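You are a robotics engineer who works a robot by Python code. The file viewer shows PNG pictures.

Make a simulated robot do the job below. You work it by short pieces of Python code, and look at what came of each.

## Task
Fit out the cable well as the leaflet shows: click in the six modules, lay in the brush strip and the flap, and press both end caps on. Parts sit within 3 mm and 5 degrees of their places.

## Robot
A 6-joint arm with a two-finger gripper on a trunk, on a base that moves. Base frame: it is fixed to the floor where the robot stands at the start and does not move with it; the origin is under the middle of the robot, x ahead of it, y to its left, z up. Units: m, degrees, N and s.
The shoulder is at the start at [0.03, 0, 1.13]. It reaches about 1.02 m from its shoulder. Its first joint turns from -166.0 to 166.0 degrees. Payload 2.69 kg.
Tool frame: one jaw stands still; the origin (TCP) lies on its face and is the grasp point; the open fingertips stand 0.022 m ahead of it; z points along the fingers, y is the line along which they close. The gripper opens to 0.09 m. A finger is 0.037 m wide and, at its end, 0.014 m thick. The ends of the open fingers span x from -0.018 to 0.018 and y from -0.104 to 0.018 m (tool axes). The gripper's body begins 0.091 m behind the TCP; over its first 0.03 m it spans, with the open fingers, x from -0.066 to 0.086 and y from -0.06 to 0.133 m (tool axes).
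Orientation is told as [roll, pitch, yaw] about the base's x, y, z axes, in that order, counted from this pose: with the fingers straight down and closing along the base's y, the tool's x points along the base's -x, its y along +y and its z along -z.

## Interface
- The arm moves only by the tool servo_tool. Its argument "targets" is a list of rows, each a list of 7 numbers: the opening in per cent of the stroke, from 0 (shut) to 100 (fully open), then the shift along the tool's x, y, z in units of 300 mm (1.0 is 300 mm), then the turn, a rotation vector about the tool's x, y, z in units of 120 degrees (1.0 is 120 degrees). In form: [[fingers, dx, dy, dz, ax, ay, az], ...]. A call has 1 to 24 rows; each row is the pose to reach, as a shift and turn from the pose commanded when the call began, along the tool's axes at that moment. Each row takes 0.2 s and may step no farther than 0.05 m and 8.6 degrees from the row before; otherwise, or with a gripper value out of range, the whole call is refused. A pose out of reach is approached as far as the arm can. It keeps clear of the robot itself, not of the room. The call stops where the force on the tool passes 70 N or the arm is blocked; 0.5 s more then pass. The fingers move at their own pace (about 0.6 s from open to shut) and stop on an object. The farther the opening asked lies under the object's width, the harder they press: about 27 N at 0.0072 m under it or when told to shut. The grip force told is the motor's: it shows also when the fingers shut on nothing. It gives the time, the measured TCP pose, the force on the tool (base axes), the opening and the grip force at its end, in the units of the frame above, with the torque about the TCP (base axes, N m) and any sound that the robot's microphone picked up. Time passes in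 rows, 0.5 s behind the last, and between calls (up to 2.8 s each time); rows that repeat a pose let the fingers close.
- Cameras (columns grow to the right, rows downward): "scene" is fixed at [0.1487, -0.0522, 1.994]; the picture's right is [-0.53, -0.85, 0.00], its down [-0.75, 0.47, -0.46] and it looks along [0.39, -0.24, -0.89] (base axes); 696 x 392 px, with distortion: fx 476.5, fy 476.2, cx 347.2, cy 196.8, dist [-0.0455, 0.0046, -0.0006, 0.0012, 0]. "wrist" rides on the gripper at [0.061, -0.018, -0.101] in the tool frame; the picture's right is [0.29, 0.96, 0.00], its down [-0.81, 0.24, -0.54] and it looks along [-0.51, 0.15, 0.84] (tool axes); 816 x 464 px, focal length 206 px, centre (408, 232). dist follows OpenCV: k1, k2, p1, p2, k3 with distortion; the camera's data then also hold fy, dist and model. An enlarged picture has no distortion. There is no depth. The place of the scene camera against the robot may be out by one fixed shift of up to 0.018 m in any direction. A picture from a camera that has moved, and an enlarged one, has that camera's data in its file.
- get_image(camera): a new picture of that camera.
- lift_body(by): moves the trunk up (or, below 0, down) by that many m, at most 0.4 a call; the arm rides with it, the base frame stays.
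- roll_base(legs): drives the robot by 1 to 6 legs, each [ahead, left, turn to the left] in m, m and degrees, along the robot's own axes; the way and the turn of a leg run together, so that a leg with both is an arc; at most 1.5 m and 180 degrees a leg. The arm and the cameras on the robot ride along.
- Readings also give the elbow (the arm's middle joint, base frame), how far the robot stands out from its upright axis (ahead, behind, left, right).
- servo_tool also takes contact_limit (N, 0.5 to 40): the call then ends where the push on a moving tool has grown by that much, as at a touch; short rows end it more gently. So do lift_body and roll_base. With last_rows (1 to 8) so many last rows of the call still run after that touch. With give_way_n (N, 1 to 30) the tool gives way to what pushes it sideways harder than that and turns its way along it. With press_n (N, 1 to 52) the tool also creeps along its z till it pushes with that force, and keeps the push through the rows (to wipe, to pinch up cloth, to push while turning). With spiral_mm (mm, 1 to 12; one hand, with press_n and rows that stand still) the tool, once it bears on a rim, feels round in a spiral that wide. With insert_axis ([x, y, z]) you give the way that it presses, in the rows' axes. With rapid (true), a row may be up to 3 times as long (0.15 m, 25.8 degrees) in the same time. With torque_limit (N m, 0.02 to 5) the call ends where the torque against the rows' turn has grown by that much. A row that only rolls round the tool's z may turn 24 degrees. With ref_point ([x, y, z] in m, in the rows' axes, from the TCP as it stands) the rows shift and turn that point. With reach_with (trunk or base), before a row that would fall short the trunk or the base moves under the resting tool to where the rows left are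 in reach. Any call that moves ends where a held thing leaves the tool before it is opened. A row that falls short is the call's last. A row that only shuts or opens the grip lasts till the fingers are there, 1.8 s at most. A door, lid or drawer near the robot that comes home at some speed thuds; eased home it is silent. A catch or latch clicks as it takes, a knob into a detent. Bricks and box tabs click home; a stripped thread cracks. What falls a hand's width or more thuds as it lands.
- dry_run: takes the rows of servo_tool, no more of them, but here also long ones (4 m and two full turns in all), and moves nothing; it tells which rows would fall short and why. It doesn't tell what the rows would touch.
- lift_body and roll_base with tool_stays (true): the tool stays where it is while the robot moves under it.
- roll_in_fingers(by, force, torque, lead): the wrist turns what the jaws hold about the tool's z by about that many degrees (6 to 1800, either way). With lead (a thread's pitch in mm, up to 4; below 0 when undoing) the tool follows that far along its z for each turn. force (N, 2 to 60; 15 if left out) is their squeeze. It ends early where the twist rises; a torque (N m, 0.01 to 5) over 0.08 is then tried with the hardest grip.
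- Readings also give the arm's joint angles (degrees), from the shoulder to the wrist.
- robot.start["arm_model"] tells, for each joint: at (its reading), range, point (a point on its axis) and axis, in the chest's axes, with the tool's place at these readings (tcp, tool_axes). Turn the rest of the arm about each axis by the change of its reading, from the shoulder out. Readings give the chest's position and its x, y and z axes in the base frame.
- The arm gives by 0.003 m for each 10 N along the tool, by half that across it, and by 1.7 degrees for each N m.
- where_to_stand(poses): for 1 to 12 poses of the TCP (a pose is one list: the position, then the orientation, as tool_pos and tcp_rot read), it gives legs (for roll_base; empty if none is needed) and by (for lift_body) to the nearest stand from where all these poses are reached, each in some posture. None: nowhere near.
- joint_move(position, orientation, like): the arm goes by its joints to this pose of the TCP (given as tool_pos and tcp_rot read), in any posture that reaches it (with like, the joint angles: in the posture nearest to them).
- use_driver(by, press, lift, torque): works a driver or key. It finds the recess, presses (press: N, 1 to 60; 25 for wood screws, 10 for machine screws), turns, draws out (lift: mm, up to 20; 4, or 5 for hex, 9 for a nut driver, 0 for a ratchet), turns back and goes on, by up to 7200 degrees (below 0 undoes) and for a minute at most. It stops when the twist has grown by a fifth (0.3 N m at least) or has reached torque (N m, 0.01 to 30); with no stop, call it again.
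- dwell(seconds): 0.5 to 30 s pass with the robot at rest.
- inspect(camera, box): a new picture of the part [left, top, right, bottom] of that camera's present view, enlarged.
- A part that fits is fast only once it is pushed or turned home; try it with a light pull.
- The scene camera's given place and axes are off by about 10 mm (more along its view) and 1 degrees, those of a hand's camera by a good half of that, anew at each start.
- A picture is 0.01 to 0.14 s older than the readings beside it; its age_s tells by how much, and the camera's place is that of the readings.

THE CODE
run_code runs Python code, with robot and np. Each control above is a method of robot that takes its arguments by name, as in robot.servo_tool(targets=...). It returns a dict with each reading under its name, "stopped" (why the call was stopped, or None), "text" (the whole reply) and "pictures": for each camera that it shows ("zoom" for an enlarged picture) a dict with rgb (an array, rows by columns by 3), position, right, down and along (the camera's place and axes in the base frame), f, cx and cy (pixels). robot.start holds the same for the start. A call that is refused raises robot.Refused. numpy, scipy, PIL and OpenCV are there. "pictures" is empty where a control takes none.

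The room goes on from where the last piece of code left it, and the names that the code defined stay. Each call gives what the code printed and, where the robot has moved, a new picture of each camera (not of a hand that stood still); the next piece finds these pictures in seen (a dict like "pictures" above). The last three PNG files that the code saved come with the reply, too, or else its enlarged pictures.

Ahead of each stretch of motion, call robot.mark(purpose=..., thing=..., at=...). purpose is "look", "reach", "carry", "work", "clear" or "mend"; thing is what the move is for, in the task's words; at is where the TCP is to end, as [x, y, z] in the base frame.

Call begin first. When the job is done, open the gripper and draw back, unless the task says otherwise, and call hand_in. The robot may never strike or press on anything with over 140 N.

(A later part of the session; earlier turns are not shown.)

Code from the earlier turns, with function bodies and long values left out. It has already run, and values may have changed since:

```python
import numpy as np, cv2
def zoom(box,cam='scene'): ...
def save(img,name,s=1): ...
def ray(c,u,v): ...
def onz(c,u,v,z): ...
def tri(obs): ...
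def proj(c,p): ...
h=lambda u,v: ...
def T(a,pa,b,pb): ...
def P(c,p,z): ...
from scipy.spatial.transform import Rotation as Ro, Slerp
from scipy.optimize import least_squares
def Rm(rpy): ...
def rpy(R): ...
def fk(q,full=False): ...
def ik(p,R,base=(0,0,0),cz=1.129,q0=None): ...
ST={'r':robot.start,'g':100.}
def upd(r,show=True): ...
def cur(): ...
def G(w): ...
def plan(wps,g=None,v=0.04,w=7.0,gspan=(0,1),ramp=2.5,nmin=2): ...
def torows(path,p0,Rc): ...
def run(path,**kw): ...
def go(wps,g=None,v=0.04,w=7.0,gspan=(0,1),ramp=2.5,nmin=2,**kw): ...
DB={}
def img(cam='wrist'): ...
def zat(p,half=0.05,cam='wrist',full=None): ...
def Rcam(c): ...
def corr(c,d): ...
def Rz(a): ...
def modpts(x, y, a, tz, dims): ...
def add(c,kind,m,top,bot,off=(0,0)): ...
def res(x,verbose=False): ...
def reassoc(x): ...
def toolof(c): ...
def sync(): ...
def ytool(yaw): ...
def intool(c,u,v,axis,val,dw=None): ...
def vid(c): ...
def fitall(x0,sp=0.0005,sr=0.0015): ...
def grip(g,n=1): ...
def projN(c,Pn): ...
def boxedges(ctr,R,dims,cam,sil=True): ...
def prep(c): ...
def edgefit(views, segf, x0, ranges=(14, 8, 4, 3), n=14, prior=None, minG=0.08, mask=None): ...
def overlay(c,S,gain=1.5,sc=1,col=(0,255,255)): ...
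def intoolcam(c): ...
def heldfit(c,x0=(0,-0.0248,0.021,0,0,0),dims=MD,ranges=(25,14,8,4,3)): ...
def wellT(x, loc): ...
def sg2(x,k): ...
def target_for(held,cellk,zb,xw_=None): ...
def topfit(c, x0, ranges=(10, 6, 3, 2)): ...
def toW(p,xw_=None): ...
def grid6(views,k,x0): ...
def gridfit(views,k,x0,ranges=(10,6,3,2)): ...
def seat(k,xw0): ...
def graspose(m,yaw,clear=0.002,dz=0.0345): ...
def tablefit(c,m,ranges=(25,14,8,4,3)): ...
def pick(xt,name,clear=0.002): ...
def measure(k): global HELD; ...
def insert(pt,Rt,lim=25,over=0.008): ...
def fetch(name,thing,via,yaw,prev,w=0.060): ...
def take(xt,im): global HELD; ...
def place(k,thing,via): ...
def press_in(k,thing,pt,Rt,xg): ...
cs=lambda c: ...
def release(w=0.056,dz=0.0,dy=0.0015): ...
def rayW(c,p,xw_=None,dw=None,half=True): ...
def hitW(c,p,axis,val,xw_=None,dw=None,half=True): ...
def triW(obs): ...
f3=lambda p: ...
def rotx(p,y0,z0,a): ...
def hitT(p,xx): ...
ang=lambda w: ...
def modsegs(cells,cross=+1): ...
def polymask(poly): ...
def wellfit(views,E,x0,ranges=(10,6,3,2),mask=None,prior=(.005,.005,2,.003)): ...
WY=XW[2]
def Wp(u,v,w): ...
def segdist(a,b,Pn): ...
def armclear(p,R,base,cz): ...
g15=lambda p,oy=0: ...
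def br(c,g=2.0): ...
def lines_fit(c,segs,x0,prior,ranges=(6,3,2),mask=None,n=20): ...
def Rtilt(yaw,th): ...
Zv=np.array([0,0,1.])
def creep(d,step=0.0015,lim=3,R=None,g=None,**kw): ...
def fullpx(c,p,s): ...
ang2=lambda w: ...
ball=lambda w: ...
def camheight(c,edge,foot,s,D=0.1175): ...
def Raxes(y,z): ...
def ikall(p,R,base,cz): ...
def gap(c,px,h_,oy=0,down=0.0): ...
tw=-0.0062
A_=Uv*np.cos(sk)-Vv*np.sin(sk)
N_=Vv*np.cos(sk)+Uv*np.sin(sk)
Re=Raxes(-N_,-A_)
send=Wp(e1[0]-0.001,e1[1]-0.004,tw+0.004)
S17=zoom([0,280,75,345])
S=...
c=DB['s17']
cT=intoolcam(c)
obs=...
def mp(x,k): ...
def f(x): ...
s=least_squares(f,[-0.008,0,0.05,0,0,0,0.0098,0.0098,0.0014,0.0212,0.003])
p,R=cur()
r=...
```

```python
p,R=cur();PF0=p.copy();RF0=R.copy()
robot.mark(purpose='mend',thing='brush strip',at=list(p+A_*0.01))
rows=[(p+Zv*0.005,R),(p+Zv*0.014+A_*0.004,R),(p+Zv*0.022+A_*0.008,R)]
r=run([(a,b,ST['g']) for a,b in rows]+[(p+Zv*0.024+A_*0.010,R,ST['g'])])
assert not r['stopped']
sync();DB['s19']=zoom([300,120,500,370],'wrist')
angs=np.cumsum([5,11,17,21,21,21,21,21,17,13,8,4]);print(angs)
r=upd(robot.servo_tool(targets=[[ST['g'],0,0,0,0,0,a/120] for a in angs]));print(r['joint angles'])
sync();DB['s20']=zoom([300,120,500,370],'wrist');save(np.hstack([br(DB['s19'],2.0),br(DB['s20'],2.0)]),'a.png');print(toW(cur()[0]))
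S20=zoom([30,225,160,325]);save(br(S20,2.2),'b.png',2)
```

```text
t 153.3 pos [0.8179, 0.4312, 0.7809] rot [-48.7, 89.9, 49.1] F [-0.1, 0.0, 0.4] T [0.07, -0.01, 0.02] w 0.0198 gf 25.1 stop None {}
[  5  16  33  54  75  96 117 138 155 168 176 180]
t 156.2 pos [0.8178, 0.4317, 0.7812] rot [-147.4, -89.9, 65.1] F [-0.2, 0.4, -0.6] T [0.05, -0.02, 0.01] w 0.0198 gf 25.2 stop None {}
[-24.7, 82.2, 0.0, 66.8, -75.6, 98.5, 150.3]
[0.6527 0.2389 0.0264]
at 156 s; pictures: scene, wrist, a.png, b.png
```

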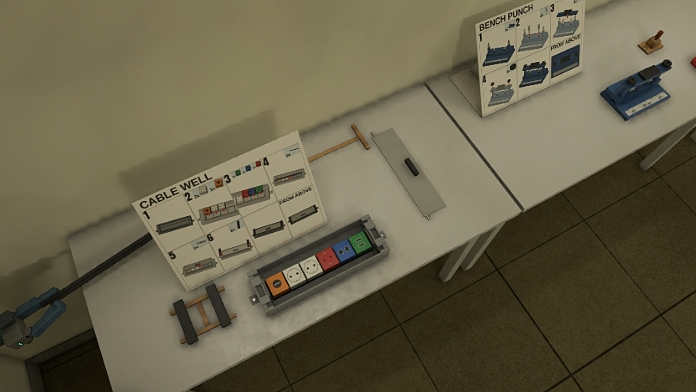

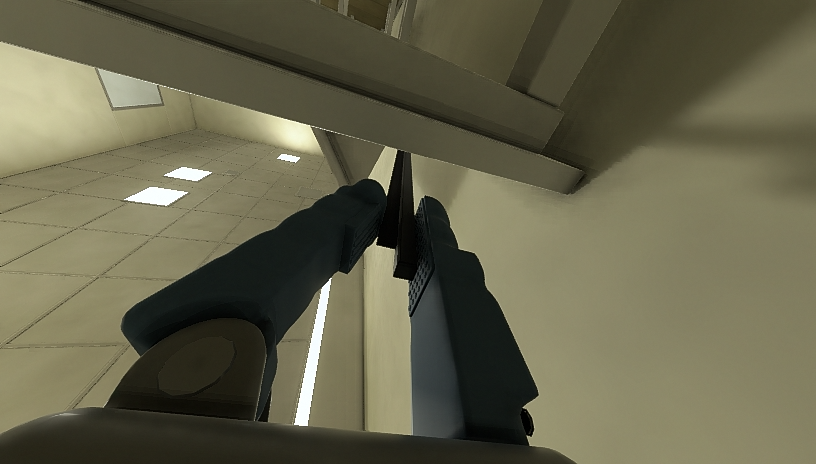

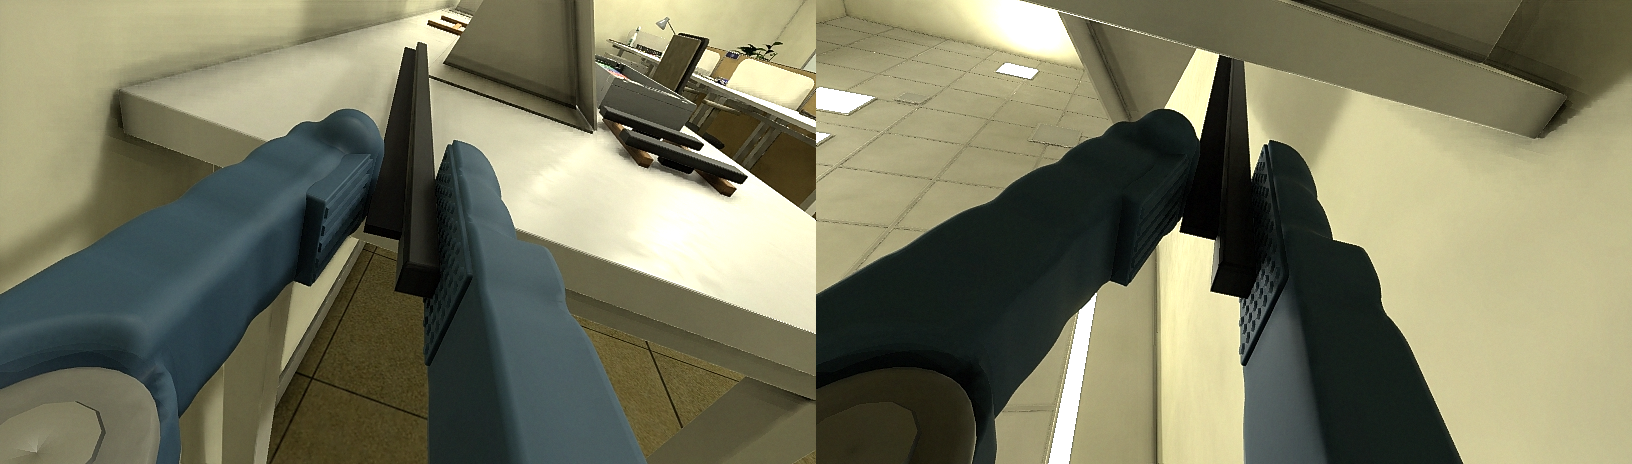

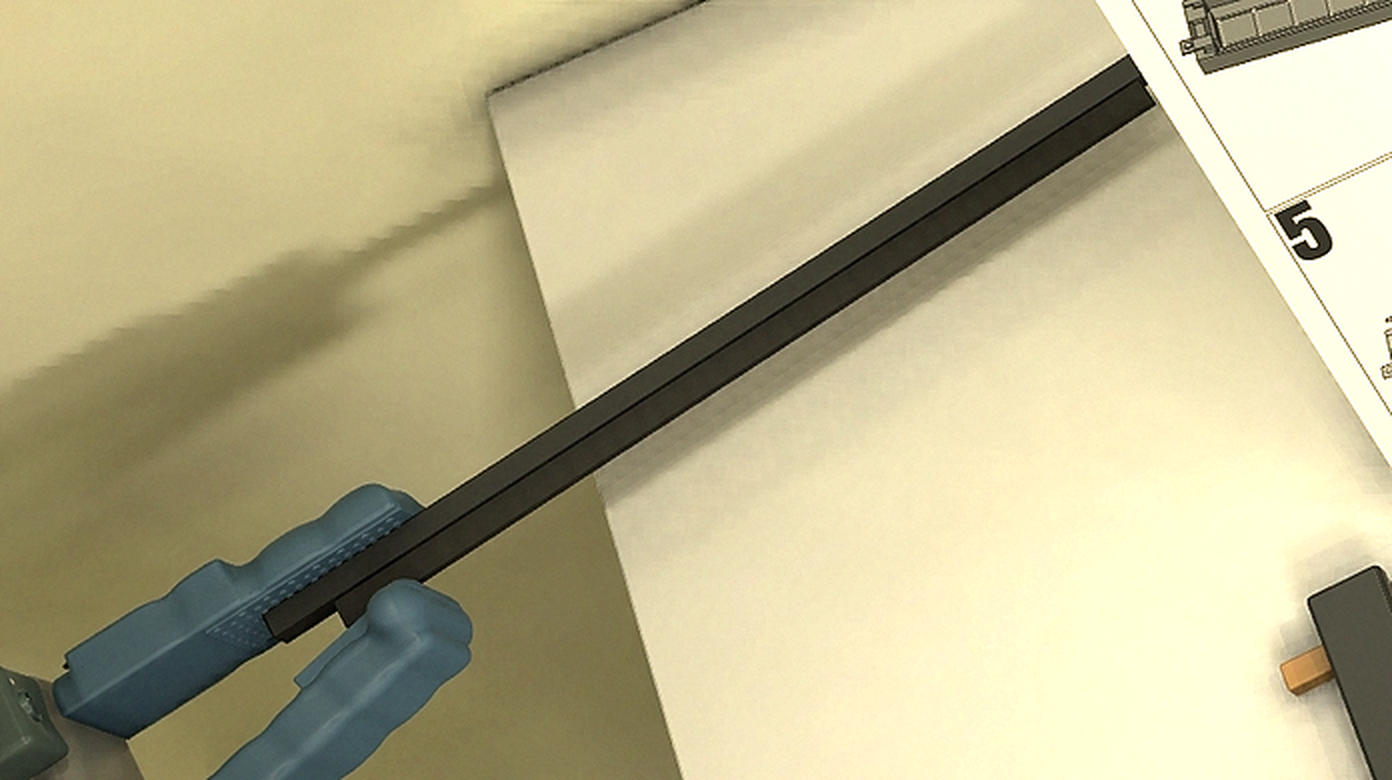

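```python
import inspect as _ins
print(cur()); print(ST); print(A_,N_,tw); print(Re)
s=robot.get_image(camera='scene'); w=robot.get_image(camera='wrist')
print(s['text'][:800])
from PIL import Image
Image.fromarray(s['pictures']['scene']['rgb']).resize((1392,784)).save('s.png')
Image.fromarray(w['pictures']['wrist']['rgb']).resize((1632,928)).save('w.png')
```

```text
(array([0.818 , 0.4314, 0.7814]), array([[-0.0009,  0.9911,  0.1328],
       [-0.0024,  0.1328, -0.9911],
       [-1.    , -0.0012,  0.0022]]))
{'r': {'stopped': None, 'text': "time_s: 156.2\ntool_pos: [0.8178, 0.4317, 0.7812]\ntcp_rot: [-147.4, -89.9, 65.1]\nwrist_force: [-0.2, 0.4, -0.6]\ntorque: [0.05, -0.02, 0.01]\ngrip_width: 0.0198\ngripper_force: 25.2\njoint angles: [-24.7, 82.2, 0.0, 66.8, -75.6, 98.5, 150.3]\nelbow: [0.5758, 0.5734, 1.0871]\njoints allow a turn about the tool's z of: [20.0, -320.0]\ntrunk travel left (down, up): [-0.139, 0.401]\nrobot x, y, heading: [0.1739, 0.4078, -0.6]\nstands out: [0.772, 0.27, 0.316, 0.27]\nchest position: [0.1811, 0.4078, 1.0682]\nchest axes: [[1.0, -0.008, -0.004], [0.008, 1.0, -0.0013], [0.004, 0.0013, 1.0]]", 'time_s': 156.2, 'tool_pos': array([0.818 , 0.4314, 0.7814]), 'tcp_rot': array([-152.1437,  -89.8543,   69.7732]), 'wrist_force': [-0.2, 0.4, -0.6], 'torque': [0.05, -0.02, 0.01], 'grip_width': 0.0198, 'gripper_force': 25.2, 'joint angles': [-24.7, 82.2, 0.0, 66.8, -75.6, 98.5, 150.3], 'elbow': [0.5758, 0.5734, 1.0871], "joints allow a turn about the tool's z of": [20.0, -320.0], 'trunk travel left (down, up)': [-0.139, 0.401], 'robot x, y, heading': [0.1739, 0.4078, -0.6], 'stands out': [0.772, 0.27, 0.316, 0.27], 'chest position': [0.1811, 0.4078, 1.0682], 'chest axes': [[1.0, -0.008, -0.004], [0.008, 1.0, -0.0013], [0.004, 0.0013, 1.0]], 'pictures':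 {}}, 'g': 13.333333333333334}
[-0.1343  0.9909  0.    ] [0.9909 0.1343 0.    ] -0.0062
[[ 0.     -0.9909  0.1343]
 [-0.     -0.1343 -0.9909]
 [ 1.     -0.     -0.    ]]
taken
at 156 s; pictures: s.png, w.png
```

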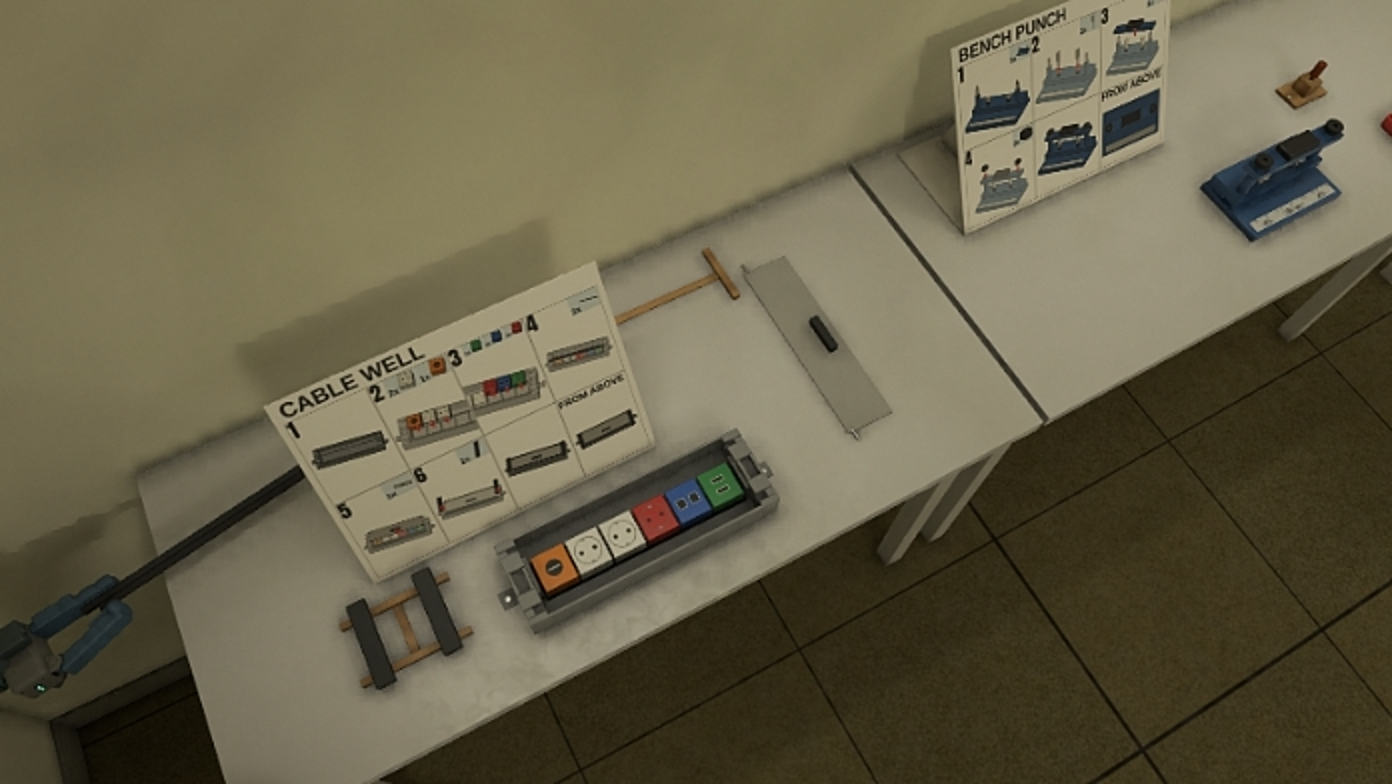

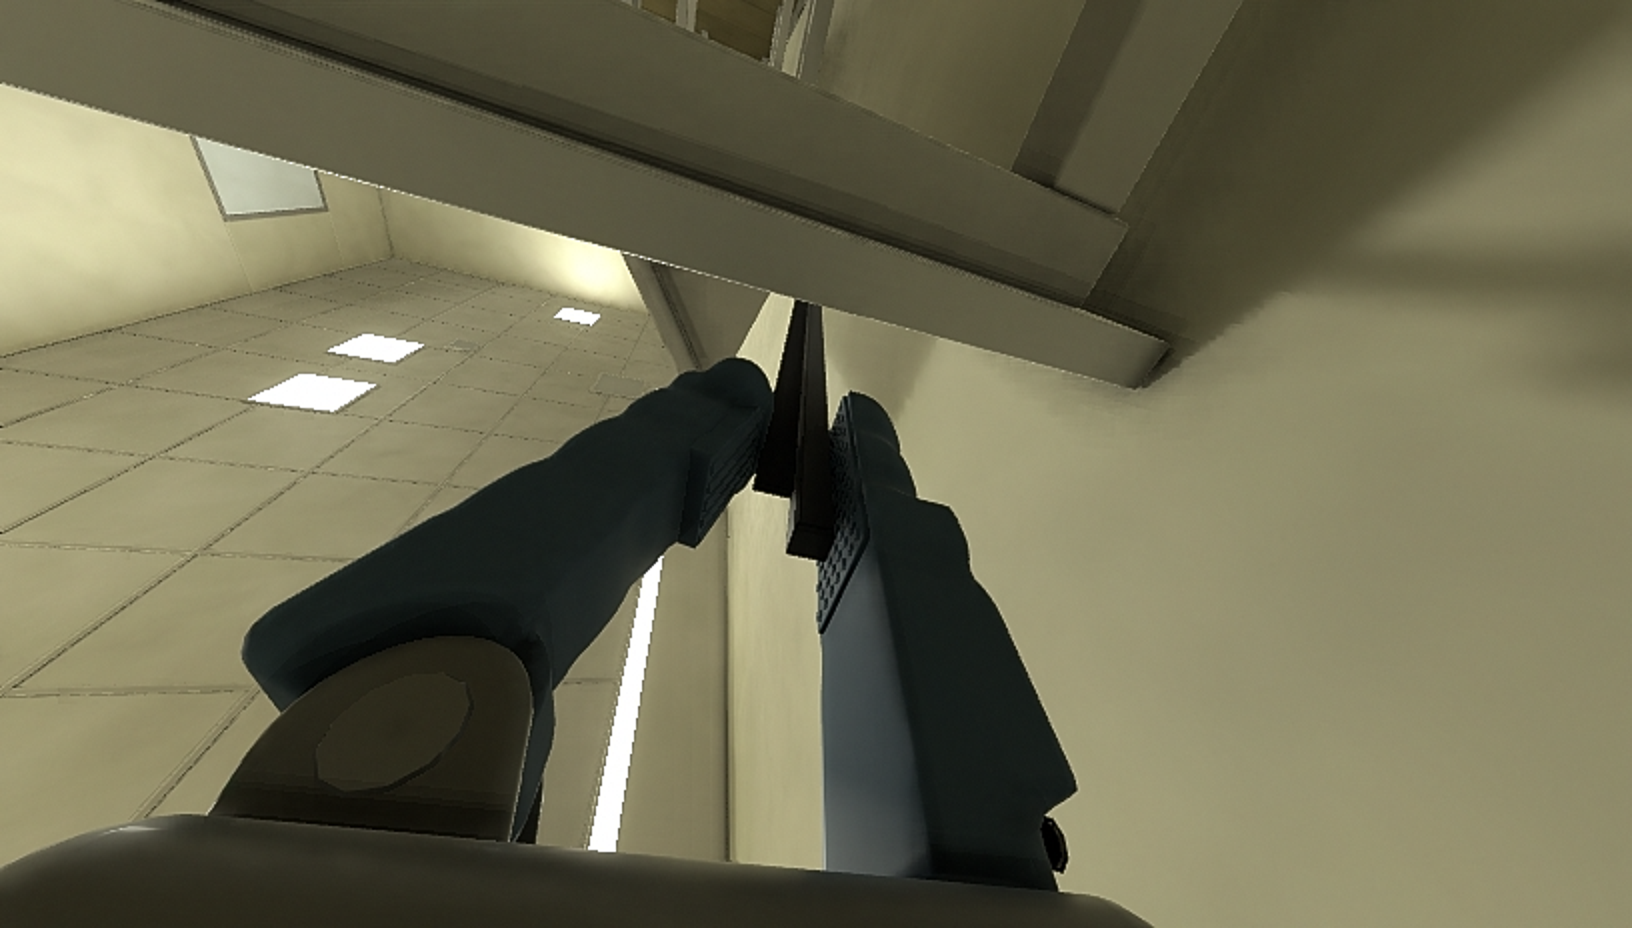

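```python
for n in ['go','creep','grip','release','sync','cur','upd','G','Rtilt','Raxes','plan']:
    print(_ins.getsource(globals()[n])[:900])
c=img();DB['s21']=c
z=zoom([340,130,480,330],'wrist');DB['s21z']=z
save(br(z['rgb'],2.5),'z.png',1.5); print(z['rgb'].shape)
```

```text
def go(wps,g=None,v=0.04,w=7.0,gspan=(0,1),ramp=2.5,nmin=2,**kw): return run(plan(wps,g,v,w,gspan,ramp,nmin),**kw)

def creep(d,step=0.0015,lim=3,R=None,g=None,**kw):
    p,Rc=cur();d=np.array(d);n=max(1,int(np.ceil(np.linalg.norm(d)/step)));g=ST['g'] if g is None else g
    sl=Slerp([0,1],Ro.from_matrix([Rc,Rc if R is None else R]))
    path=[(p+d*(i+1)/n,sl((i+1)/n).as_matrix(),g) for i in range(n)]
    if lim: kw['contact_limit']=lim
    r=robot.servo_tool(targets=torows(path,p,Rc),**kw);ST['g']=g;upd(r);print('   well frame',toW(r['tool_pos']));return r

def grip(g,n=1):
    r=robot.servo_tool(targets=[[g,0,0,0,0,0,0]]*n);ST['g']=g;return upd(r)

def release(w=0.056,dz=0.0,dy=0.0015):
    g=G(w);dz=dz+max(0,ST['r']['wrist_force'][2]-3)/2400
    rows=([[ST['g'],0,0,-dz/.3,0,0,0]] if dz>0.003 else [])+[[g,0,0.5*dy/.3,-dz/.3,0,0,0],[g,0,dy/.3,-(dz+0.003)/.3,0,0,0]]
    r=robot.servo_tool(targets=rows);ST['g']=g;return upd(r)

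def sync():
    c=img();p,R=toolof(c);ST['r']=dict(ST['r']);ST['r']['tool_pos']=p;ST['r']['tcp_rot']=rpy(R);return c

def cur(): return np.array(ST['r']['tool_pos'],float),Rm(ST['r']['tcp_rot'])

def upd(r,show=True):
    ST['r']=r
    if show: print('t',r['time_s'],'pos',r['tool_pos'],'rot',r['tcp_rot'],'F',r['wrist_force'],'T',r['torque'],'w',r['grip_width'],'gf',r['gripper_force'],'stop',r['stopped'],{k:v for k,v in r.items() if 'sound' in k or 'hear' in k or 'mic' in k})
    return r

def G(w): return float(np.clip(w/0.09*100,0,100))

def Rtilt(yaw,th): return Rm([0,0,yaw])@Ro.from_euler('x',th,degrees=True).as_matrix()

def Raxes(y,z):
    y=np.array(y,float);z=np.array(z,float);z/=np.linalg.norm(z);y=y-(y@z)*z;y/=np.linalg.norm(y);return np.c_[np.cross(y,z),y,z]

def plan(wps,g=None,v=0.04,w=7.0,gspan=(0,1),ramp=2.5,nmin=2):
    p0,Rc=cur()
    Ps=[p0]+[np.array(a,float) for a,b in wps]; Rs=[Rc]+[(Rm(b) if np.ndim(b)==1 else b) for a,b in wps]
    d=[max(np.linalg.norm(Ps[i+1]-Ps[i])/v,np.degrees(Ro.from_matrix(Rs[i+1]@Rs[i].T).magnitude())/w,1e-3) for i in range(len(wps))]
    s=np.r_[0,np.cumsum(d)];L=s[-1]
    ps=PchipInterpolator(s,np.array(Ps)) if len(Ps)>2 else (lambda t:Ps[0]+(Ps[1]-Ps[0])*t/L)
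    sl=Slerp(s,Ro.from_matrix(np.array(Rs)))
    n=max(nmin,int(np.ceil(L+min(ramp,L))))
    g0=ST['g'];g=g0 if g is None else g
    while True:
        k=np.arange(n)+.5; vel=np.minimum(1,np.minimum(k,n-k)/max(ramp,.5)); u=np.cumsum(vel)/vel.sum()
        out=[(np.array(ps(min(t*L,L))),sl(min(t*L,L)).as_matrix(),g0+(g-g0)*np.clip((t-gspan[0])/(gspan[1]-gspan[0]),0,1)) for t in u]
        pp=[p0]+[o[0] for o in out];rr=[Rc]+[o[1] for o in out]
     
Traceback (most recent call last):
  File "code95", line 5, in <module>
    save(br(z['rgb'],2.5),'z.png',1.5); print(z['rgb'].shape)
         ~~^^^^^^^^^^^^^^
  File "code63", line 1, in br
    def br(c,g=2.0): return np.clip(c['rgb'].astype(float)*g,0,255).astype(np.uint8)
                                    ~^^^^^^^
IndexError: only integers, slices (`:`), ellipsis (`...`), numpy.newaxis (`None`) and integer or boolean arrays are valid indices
at 156 s; pictures: 305_zoom.png
```

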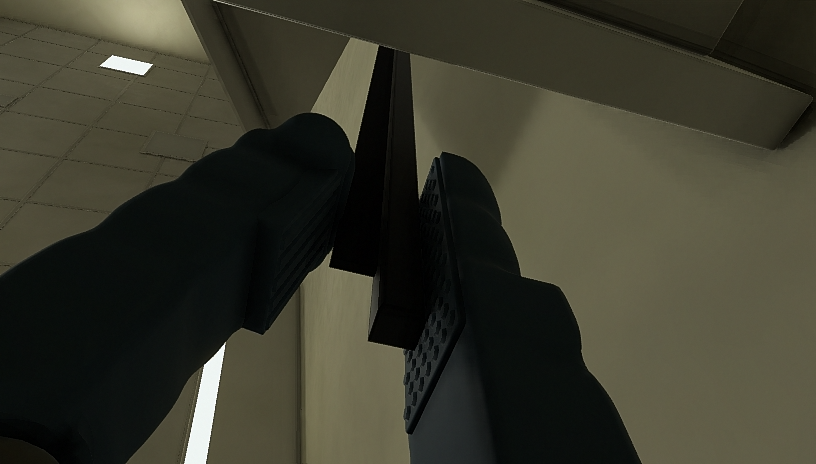

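```python
c=sync();p,R=cur();print(p,toW(p))
robot.mark(purpose='carry',thing='brush strip',at=[float(p[0]),float(p[1]),float(p[2]-0.024)])
dz=[0.004,0.008,0.012,0.015,0.017]+list(np.arange(0.0185,0.034,0.0015))
path=[(p-[0,0,d],R,ST['g']) for d in dz]
r=robot.servo_tool(targets=torows(path,p,R),contact_limit=2.0);upd(r);print(r['text'])
c=sync();print(toW(cur()[0]))
z=zoom([340,130,480,330],'wrist');save(br(z,2.5),'z.png',1.5)
```

```text
[0.818  0.4314 0.7814] [0.6527 0.2389 0.0264]
t 159.8 pos [0.8183, 0.4323, 0.7505] rot [-153.1, -89.8, 70.8] F [0.1, 0.7, 2.0] T [-0.1, -0.02, -0.03] w 0.0198 gf 25.3 stop stopped in row 16: the force on the tool changed by as much as was asked; the commanded pose now lies on the row's line, as far along as the tool got {}
time_s: 159.8
tool_pos: [0.8183, 0.4323, 0.7505]
tcp_rot: [-153.1, -89.8, 70.8]
wrist_force: [0.1, 0.7, 2.0]
torque: [-0.1, -0.02, -0.03]
grip_width: 0.0198
gripper_force: 25.3
joint angles: [-24.7, 86.5, 0.0, 62.3, -75.7, 98.7, 150.0]
elbow: [0.5773, 0.5702, 1.0527]
joints allow a turn about the tool's z of: [20.0, -320.0]
trunk travel left (down, up): [-0.138, 0.402]
robot x, y, heading: [0.1739, 0.4078, -0.6]
stands out: [0.772, 0.27, 0.316, 0.27]
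chest position: [0.1808, 0.4079, 1.0682]
chest axes: [[1.0, -0.008, -0.0036], [0.008, 1.0, -0.0014], [0.0037, 0.0014, 1.0]]
stopped in row 16: the force on the tool changed by as much as was asked; the commanded pose now lies on the row's line, as far along as the tool got
[ 0.6535  0.2401 -0.0023]
at 160 s; pictures: scene, wrist, z.png
```

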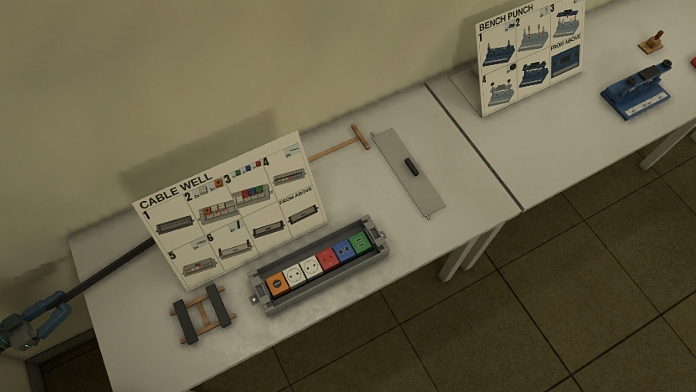

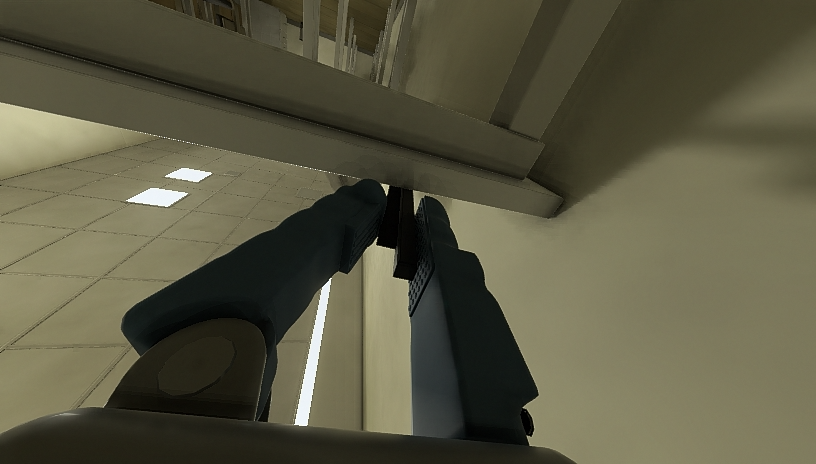

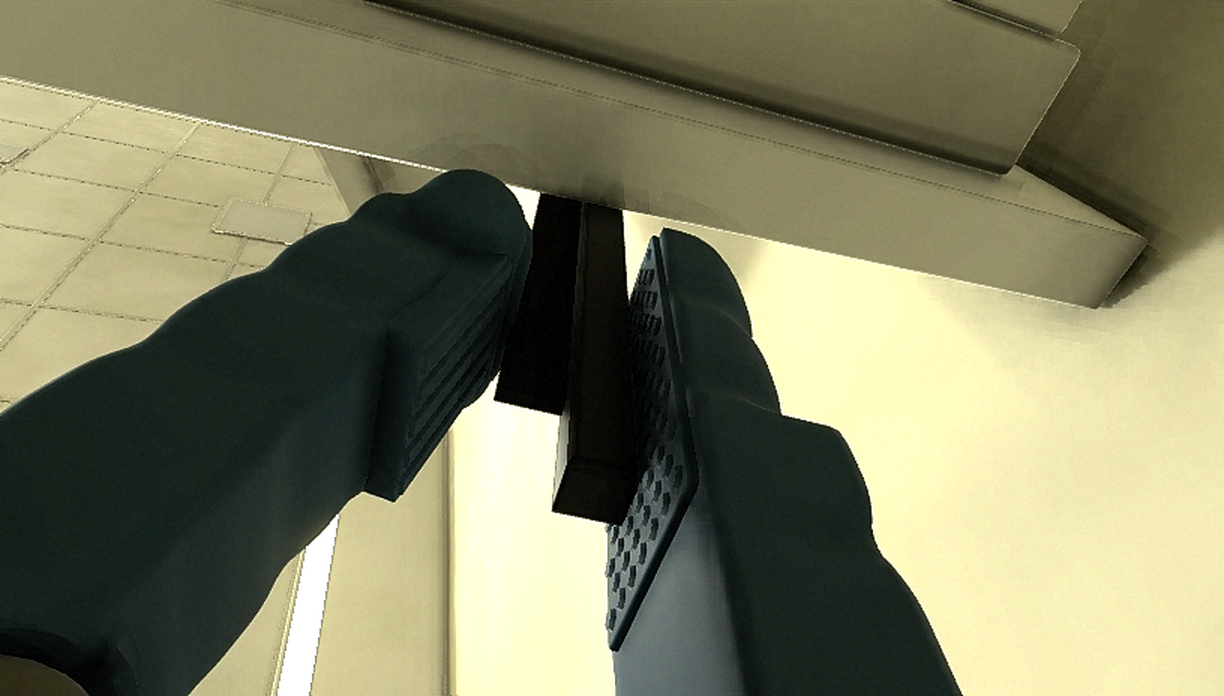

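```python
p,R=cur()
robot.mark(purpose='clear',thing='brush strip',at=[float(x) for x in p+R[:,1]*0.005])
path=[(p+[0,0,0.0006],R,G(0.020)),(p+[0,0,0.0006]+R[:,1]*0.0005,R,G(0.026)),(p+[0,0,0.0006]+R[:,1]*0.003,R,G(0.034)),(p+[0,0,0.0006]+R[:,1]*0.006,R,G(0.038))]
r=run(path)
c=sync();DB['s22']=c;print(toW(cur()[0]))
z=zoom([340,130,480,330],'wrist');DB['s22z']=z;save(br(z,2.5),'z.png',1.5)
z2=zoom([10,215,170,335],'scene');save(br(z2,1.6),'z2.png',1.8)
```

```text
t 161.2 pos [0.8249, 0.4333, 0.752] rot [-149.8, -89.8, 67.3] F [0.3, 0.3, 0.7] T [-0.02, 0.0, -0.02] w 0.0377 gf 0.1 stop None {}
[ 0.6536  0.2458 -0.002 ]
at 161 s; pictures: scene, wrist, z.png, z2.png
```

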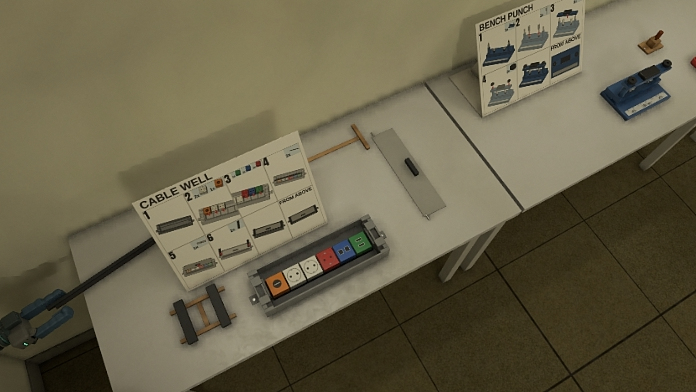

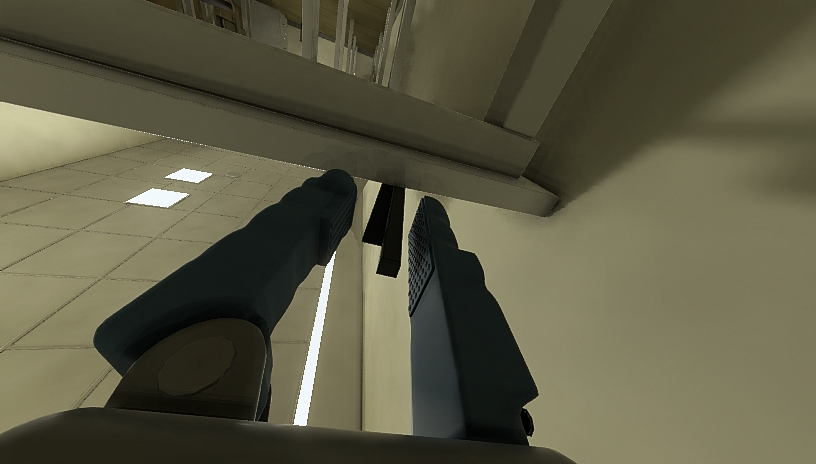

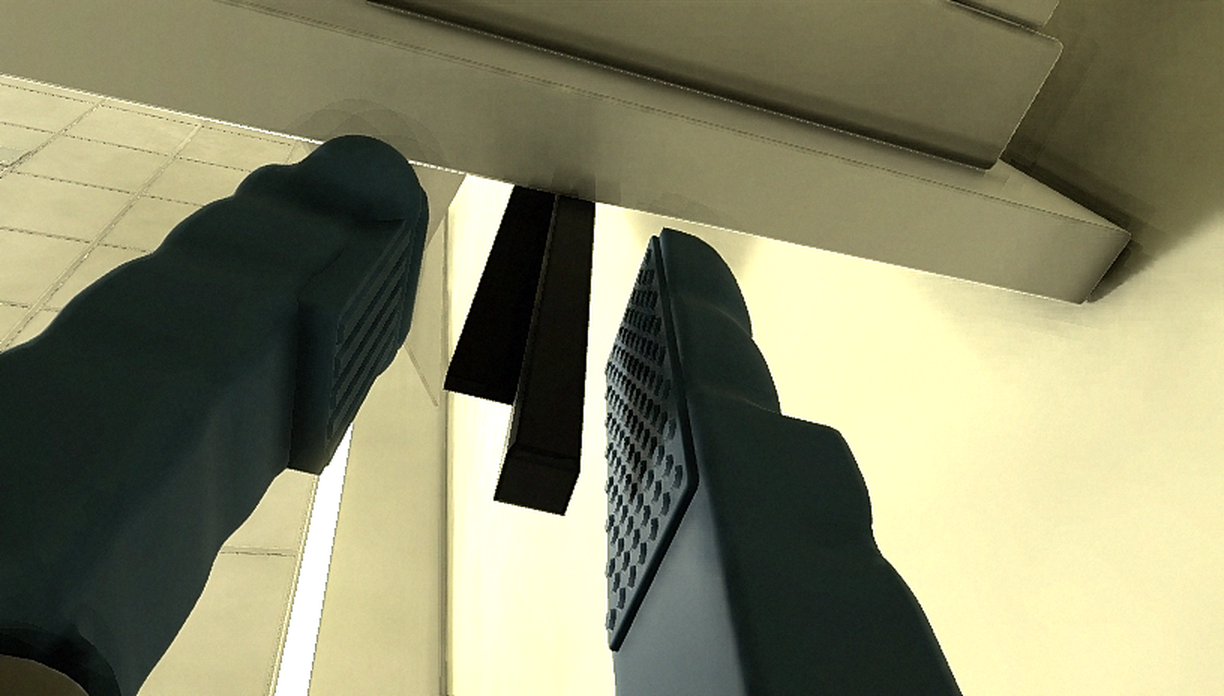

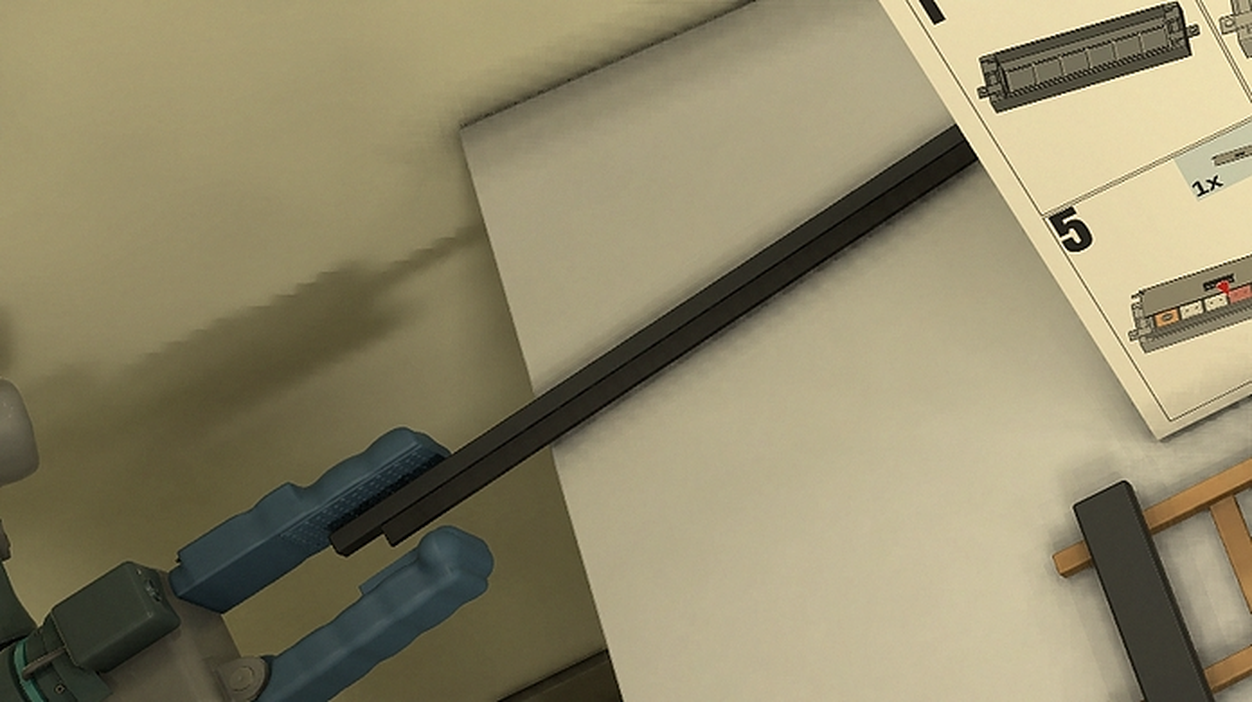

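```python
p0,R0=cur()
base=(0.1739,0.4078,-0.6);cz=1.0682
Rg=Rm([0,0,WY+10.65])
# strip reference from this view (tool frame)
z=DB['s22z']
for nm,px in dict(end_top_l=(494,499),end_top_r=(565,514),end_bot_l=(507,455),end_bot_r=(580,470),brush_end=(444,389)).items():
    print(nm,[intool(z,px[0]/1.5,px[1]/1.5,2,zz).round(4) for zz in (-0.028,-0.031)])
pend=p0+R0@np.array([0,-0.009,-0.028]);print('end',toW(pend))
phov=p0-A_*0.030+N_*(-0.006-0.0211-0.004+0.002);phov[2]=0.755+0.060
print(toW(phov))
def Rpath(t):
    Rp=Slerp([0,1],Ro.from_matrix([R0@Ro.from_euler('z',180,degrees=True).as_matrix(),Rg]))(t).as_matrix()
    return Rp@Ro.from_euler('z',180*(1-t),degrees=True).as_matrix()
wps=[(p0+[0,0,0.028]+A_*0.008,R0)]
ts=np.linspace(0,1,9)[1:]
for t in ts:
    pp=(1-t)*(p0+A_*0.02)+t*phov;pp[2]=p0[2]+0.045+0.03*np.sin(min(1,t*1.5)*np.pi/2)-(t**3)*(p0[2]+0.075-phov[2])
    wps.append((pp,Rpath(t)))
path=plan(wps,g=G(0.040),v=0.025,w=8.0,ramp=2)
print(len(path))
HP=[[x,y,zz] for x in(-.023,.018) for y in(-0.06,-0.03,0,0.02) for zz in(0.025,0,-0.03)]+[[x,y,-0.06] for x in(-.023,.018) for y in(-0.08,0.03)]+[[x,y,zz] for x in(-.045,.086) for y in(-.06,.06) for zz in(-0.09,-0.17)]+[[x,0.133,zz] for x in(-.066,0) for zz in(-0.09,-0.17)]
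HP=np.array(HP)
q=np.array(ST['r']['joint angles'])
for pp,RR,g in path:
    q,e=ik(pp,RR,base,cz,q);Wd=np.array([toW(pp+RR@x) for x in HP])
    m=Wd[:,0]<0.70
    print(toW(pp).round(3),q,e,'low over strip/table',Wd[m,2].min().round(3),'vmax',Wd[:,1].max().round(3),'umax',toW(pp-RR[:,2]*0.238)[0].round(2))
```

```text
end_top_l [array([-0.0105, -0.016 , -0.028 ]), array([-0.0076, -0.0162, -0.031 ])]
end_top_r [array([-0.0105, -0.0058, -0.028 ]), array([-0.0076, -0.0064, -0.031 ])]
end_bot_l [array([-0.0022, -0.0159, -0.028 ]), array([ 0.0004, -0.0161, -0.031 ])]
end_bot_r [array([-0.002 , -0.0059, -0.028 ]), array([ 0.0005, -0.0065, -0.031 ])]
brush_end [array([ 0.0061, -0.0258, -0.028 ]), array([ 0.0084, -0.0256, -0.031 ])]
end [ 0.6796  0.2319 -0.0021]
[0.6188 0.2228 0.06  ]
58
[ 0.654  0.246 -0.002] [-20.  112.    0.    2.  -73.8 115.  172. ] 1.3828 low over strip/table -0.09 vmax 0.436 umax 0.7
[ 0.654  0.246 -0.002] [-20.2 112.3   0.    2.  -74.3 115.  172. ] 1.2958 low over strip/table -0.102 vmax 0.441 umax 0.72
[ 0.654  0.246 -0.001] [-20.  103.4   0.   18.8 -67.4 115.  172. ] 1.1747 low over strip/table -0.119 vmax 0.444 umax 0.74
[ 0.655  0.246 -0.   ] [-20.3 102.2   0.   22.2 -67.8 115.  172. ] 1.0543 low over strip/table -0.132 vmax 0.444 umax 0.76
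[0.655 0.246 0.001] [-20.6 101.2   0.   25.1 -68.5 115.  172. ] 0.9351 low over strip/table -0.143 vmax 0.443 umax 0.78
[0.655 0.246 0.002] [-21.  100.4   0.   27.8 -69.4 115.  172. ] 0.8181 low over strip/table -0.12 vmax 0.442 umax 0.8
[0.656 0.246 0.004] [-21.4  99.6   0.   30.5 -70.4 115.  172. ] 0.7045 low over strip/table -0.123 vmax 0.438 umax 0.82
[0.656 0.245 0.006] [-21.7  98.8   0.   33.  -71.5 115.  172. ] 0.5962 low over strip/table -0.124 vmax 0.433 umax 0.84
[0.657 0.245 0.008] [-22.1  98.7   0.   34.5 -73.6 115.  167.7] 0.4926 low over strip/table -0.123 vmax 0.426 umax 0.85
[0.658 0.245 0.01 ] [-22.4  98.7   0.   35.4 -75.4 115.  162.4] 0.3855 low over strip/table -0.061 vmax 0.417 umax 0.87
[0.658 0.245 0.013] [-22.7  98.6   0.   36.3 -76.7 115.  157.6] 0.2754 low over strip/table -0.036 vmax 0.407 umax 0.88
[0.659 0.245 0.016] [-22.9  98.3   0.   37.1 -77.6 115.  153. ] 0.1634 low over strip/table -0.027 vmax 0.395 umax 0.89
[0.66  0.245 0.018] [-23.1  98.    0.   37.8 -78.1 115.  148.6] 0.05 low over strip/table -0.018 vmax 0.382 umax 0.89
[0.66  0.245 0.021] [-23.7  93.7   0.   45.9 -76.9 110.9 148. ] 0.0 low over strip/table -0.009 vmax 0.372 umax 0.9
[0.661 0.244 0.024] [-24.6  87.5   0.   56.8 -75.9 103.8 148.3] 0.0 low over strip/table 0.001 vmax 0.364 umax 0.9
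[0.662 0.244 0.027] [-25.   84.6   0.   61.9 -76.3 100.4 144.9] 0.0 low over strip/table 0.008 vmax 0.362 umax 0.9
[0.663 0.244 0.032] [-25.   86.    0.   60.3 -77.9 103.4 137.2] 0.0 low over strip/table 0.008 vmax 0.368 umax 0.9
[0.664 0.243 0.038] [-25.   87.    0.   59.5 -79.8 106.1 129.8] 0.0 low over strip/table 0.011 vmax 0.371 umax 0.9
[0.665 0.241 0.044] [-25.   87.7   0.   59.4 -82.  108.4 122.5] 0.0 low over strip/table 0.014 vmax 0.371 umax 0.89
[0.666 0.24  0.049] [-25.   88.2   0.   59.8 -84.3 110.4 115.4] 0.0 low over strip/table 0.016 vmax 0.368 umax 0.89
[0.666 0.24  0.052] [-24.8  88.9   0.   60.2 -86.9 112.3 108.4] 0.0 low over strip/table 0.018 vmax 0.364 umax 0.89
[0.666 0.239 0.054] [-24.5  90.1   0.   59.6 -89.3 114.5 100.9] 0.0 low over strip/table 0.018 vmax 0.36 umax 0.88
[0.665 0.239 0.056] [-24.3  90.    0.   61.4 -91.4 115.   94.4] 0.0287 low over strip/table -0.071 vmax 0.353 umax 0.88
[0.663 0.238 0.057] [-24.1  89.5   0.   63.9 -93.5 115.   88.1] 0.0621 low over strip/table -0.067 vmax 0.343 umax 0.87
[0.661 0.238 0.058] [-23.9  89.    0.   66.4 -95.7 115.   81.7] 0.0914 low over strip/table -0.095 vmax 0.332 umax 0.86
[0.66  0.237 0.059] [-23.6  88.4   0.   69.  -98.  115.   75.2] 0.1168 low over strip/table -0.099 vmax 0.318 umax 0.85
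[0.658 0.237 0.061] [-23.4  87.9   0.   71.1 -99.9 115.   68.5] 0.1562 low over strip/table -0.1 vmax 0.305 umax 0.84
[0.657 0.236 0.062] [ -23.1   87.4    0.    73.4 -101.9  115.    61.6] 0.1915 low over strip/table -0.147 vmax 0.291 umax 0.83
[0.656 0.236 0.063] [ -22.8   86.8    0.    75.7 -104.   115.    54.7] 0.2222 low over strip/table -0.145 vmax 0.275 umax 0.82
[0.654 0.235 0.064] [ -22.5   86.3    0.    78.1 -106.3  115.    47.6] 0.248 low over strip/table -0.16 vmax 0.268 umax 0.8
[0.653 0.235 0.065] [ -22.2   85.6    0.    80.6 -108.7  115.    40.5] 0.2686 low over strip/table -0.159 vmax 0.274 umax 0.79
[0.652 0.234 0.066] [ -21.8   85.1    0.    82.7 -110.9  115.    33.2] 0.3008 low over strip/table -0.155 vmax 0.278 umax 0.78
[0.65  0.234 0.067] [ -21.4   84.5    0.    84.9 -113.2  115.    25.7] 0.3309 low over strip/table -0.147 vmax 0.282 umax 0.77
[0.649 0.234 0.068] [ -20.9   83.9    0.    87.2 -115.8  115.    18.1] 0.3554 low over strip/table -0.137 vmax 0.286 umax 0.75
[0.648 0.233 0.069] [ -20.3   83.2    0.    89.6 -118.5  115.    10.3] 0.374 low over strip/table -0.124 vmax 0.289 umax 0.74
[0.646 0.233 0.069] [ -19.7   82.5    0.    92.  -121.5  115.     2.4] 0.3862 low over strip/table -0.108 vmax 0.292 umax 0.73
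[0.645 0.232 0.069] [ -19.    81.9    0.    94.3 -124.6  115.    -5.7] 0.4063 low over strip/table -0.091 vmax 0.293 umax 0.72
[0.644 0.232 0.069] [ -18.2   81.2    0.    96.6 -127.9  115.   -14. ] 0.4267 low over strip/table -0.075 vmax 0.294 umax 0.7
[0.643 0.231 0.069] [ -17.2   80.4    0.    99.  -131.6  115.   -22.6] 0.4398 low over strip/table -0.103 vmax 0.295 umax 0.69
[0.641 0.231 0.07 ] [ -16.    79.6    0.   101.6 -135.9  115.   -31.5] 0.445 low over strip/table -0.105 vmax 0.294 umax 0.68
[0.64 0.23 0.07] [ -14.5   78.7    0.   104.2 -140.9  115.   -40.7] 0.4415 low over strip/table -0.104 vmax 0.294 umax 0.67
[0.639 0.23  0.07 ] [ -12.6   77.7    0.   106.9 -147.   115.   -50.5] 0.4396 low over strip/table -0.101 vmax 0.292 umax 0.65
[0.637 0.229 0.069] [  -9.8   76.6    0.   109.8 -155.6  115.   -61.5] 0.437 low over strip/table -0.098 vmax 0.291 umax 0.64
[0.636 0.229 0.069] [  -6.9   75.8    0.   111.9 -164.   115.   -72.7] 0.4196 low over strip/table -0.091 vmax 0.289 umax 0.63
[0.635 0.228 0.068] [  -6.8   75.7    0.   112.3 -164.   115.   -80.4] 0.3981 low over strip/table -0.083 vmax 0.287 umax 0.62
[0.633 0.228 0.068] [  -6.8   75.7    0.   112.7 -164.   115.   -88.1] 0.3765 low over strip/table -0.085 vmax 0.284 umax 0.61
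[0.632 0.227 0.067] [  -6.7   75.6    0.   113.1 -164.   115.   -95.8] 0.3625 low over strip/table -0.09 vmax 0.281 umax 0.6
[0.631 0.227 0.067] [  -6.7   75.5    0.   113.5 -164.   115.  -103.5] 0.3637 low over strip/table -0.093 vmax 0.279 umax 0.59
[0.629 0.227 0.066] [  -6.6   75.5    0.   113.9 -164.   115.  -111.2] 0.366 low over strip/table -0.094 vmax 0.278 umax 0.58
[0.628 0.226 0.066] [  -6.6   75.4    0.   114.3 -164.   115.  -118.9] 0.3691 low over strip/table -0.093 vmax 0.276 umax 0.57
[0.627 0.226 0.065] [  -6.5   75.4    0.   114.7 -164.   115.  -126.7] 0.3728 low over strip/table -0.09 vmax 0.274 umax 0.57
[0.625 0.225 0.064] [  -6.4   75.3    0.   115.1 -164.   115.  -134.4] 0.3805 low over strip/table -0.084 vmax 0.272 umax 0.56
[0.624 0.225 0.063] [  -6.4   75.3    0.   115.5 -164.   115.  -142.2] 0.4059 low over strip/table -0.077 vmax 0.271 umax 0.55
[0.623 0.224 0.063] [  -6.4   73.6    0.   117.4 -164.   112.  -150.6] 0.4271 low over strip/table -0.068 vmax 0.269 umax 0.55
[0.621 0.224 0.062] [  -6.5   71.7    0.   119.2 -164.   108.7 -159.2] 0.4407 low over strip/table -0.056 vmax 0.268 umax 0.55
[0.62  0.223 0.061] [  -6.5   69.8    0.   121.  -164.   105.  -168. ] 0.4462 low over strip/table -0.042 vmax 0.267 umax 0.54
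[0.619 0.223 0.06 ] [  -6.5   68.7    0.   121.9 -164.   102.9 -172. ] 0.4471 low over strip/table -0.03 vmax 0.266 umax 0.54
[0.619 0.223 0.06 ] [  -6.4   68.6    0.   122.1 -164.   102.6 -172. ] 0.4507 low over strip/table -0.027 vmax 0.265 umax 0.54
at 161 s; pictures: none, as the robot has not moved
```

```python
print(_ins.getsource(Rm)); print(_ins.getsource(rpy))
import types,builtins
used=set()
def names(co):
    s_=set(co.co_names)
    for k_ in co.co_consts:
        if isinstance(k_,types.CodeType): s_|=names(k_)
    return s_
for n_ in ['go','creep','grip','release','sync','cur','upd','G','Rtilt','Raxes','plan','run','torows','ik','fk','ikall','armclear','hitW','rayW','zoom','zat','img','save','br','insert','proj','projN','corr','cs','tri','onz','intool','toolof','Rm','rpy','Rz','wellT','toW','Wp','ray','Rcam','edgefit','wellfit','overlay','prep','modsegs','segdist']:
    if n_ in globals(): used|=names(globals()[n_].__code__)
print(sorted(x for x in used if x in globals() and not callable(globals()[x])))
```

```text
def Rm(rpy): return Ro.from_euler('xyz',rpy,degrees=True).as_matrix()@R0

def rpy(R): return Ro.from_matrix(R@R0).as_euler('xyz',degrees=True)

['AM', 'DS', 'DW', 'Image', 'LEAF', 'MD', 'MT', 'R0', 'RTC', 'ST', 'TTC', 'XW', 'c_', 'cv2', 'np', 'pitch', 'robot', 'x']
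at 161 s; pictures: none, as the robot has not moved
```

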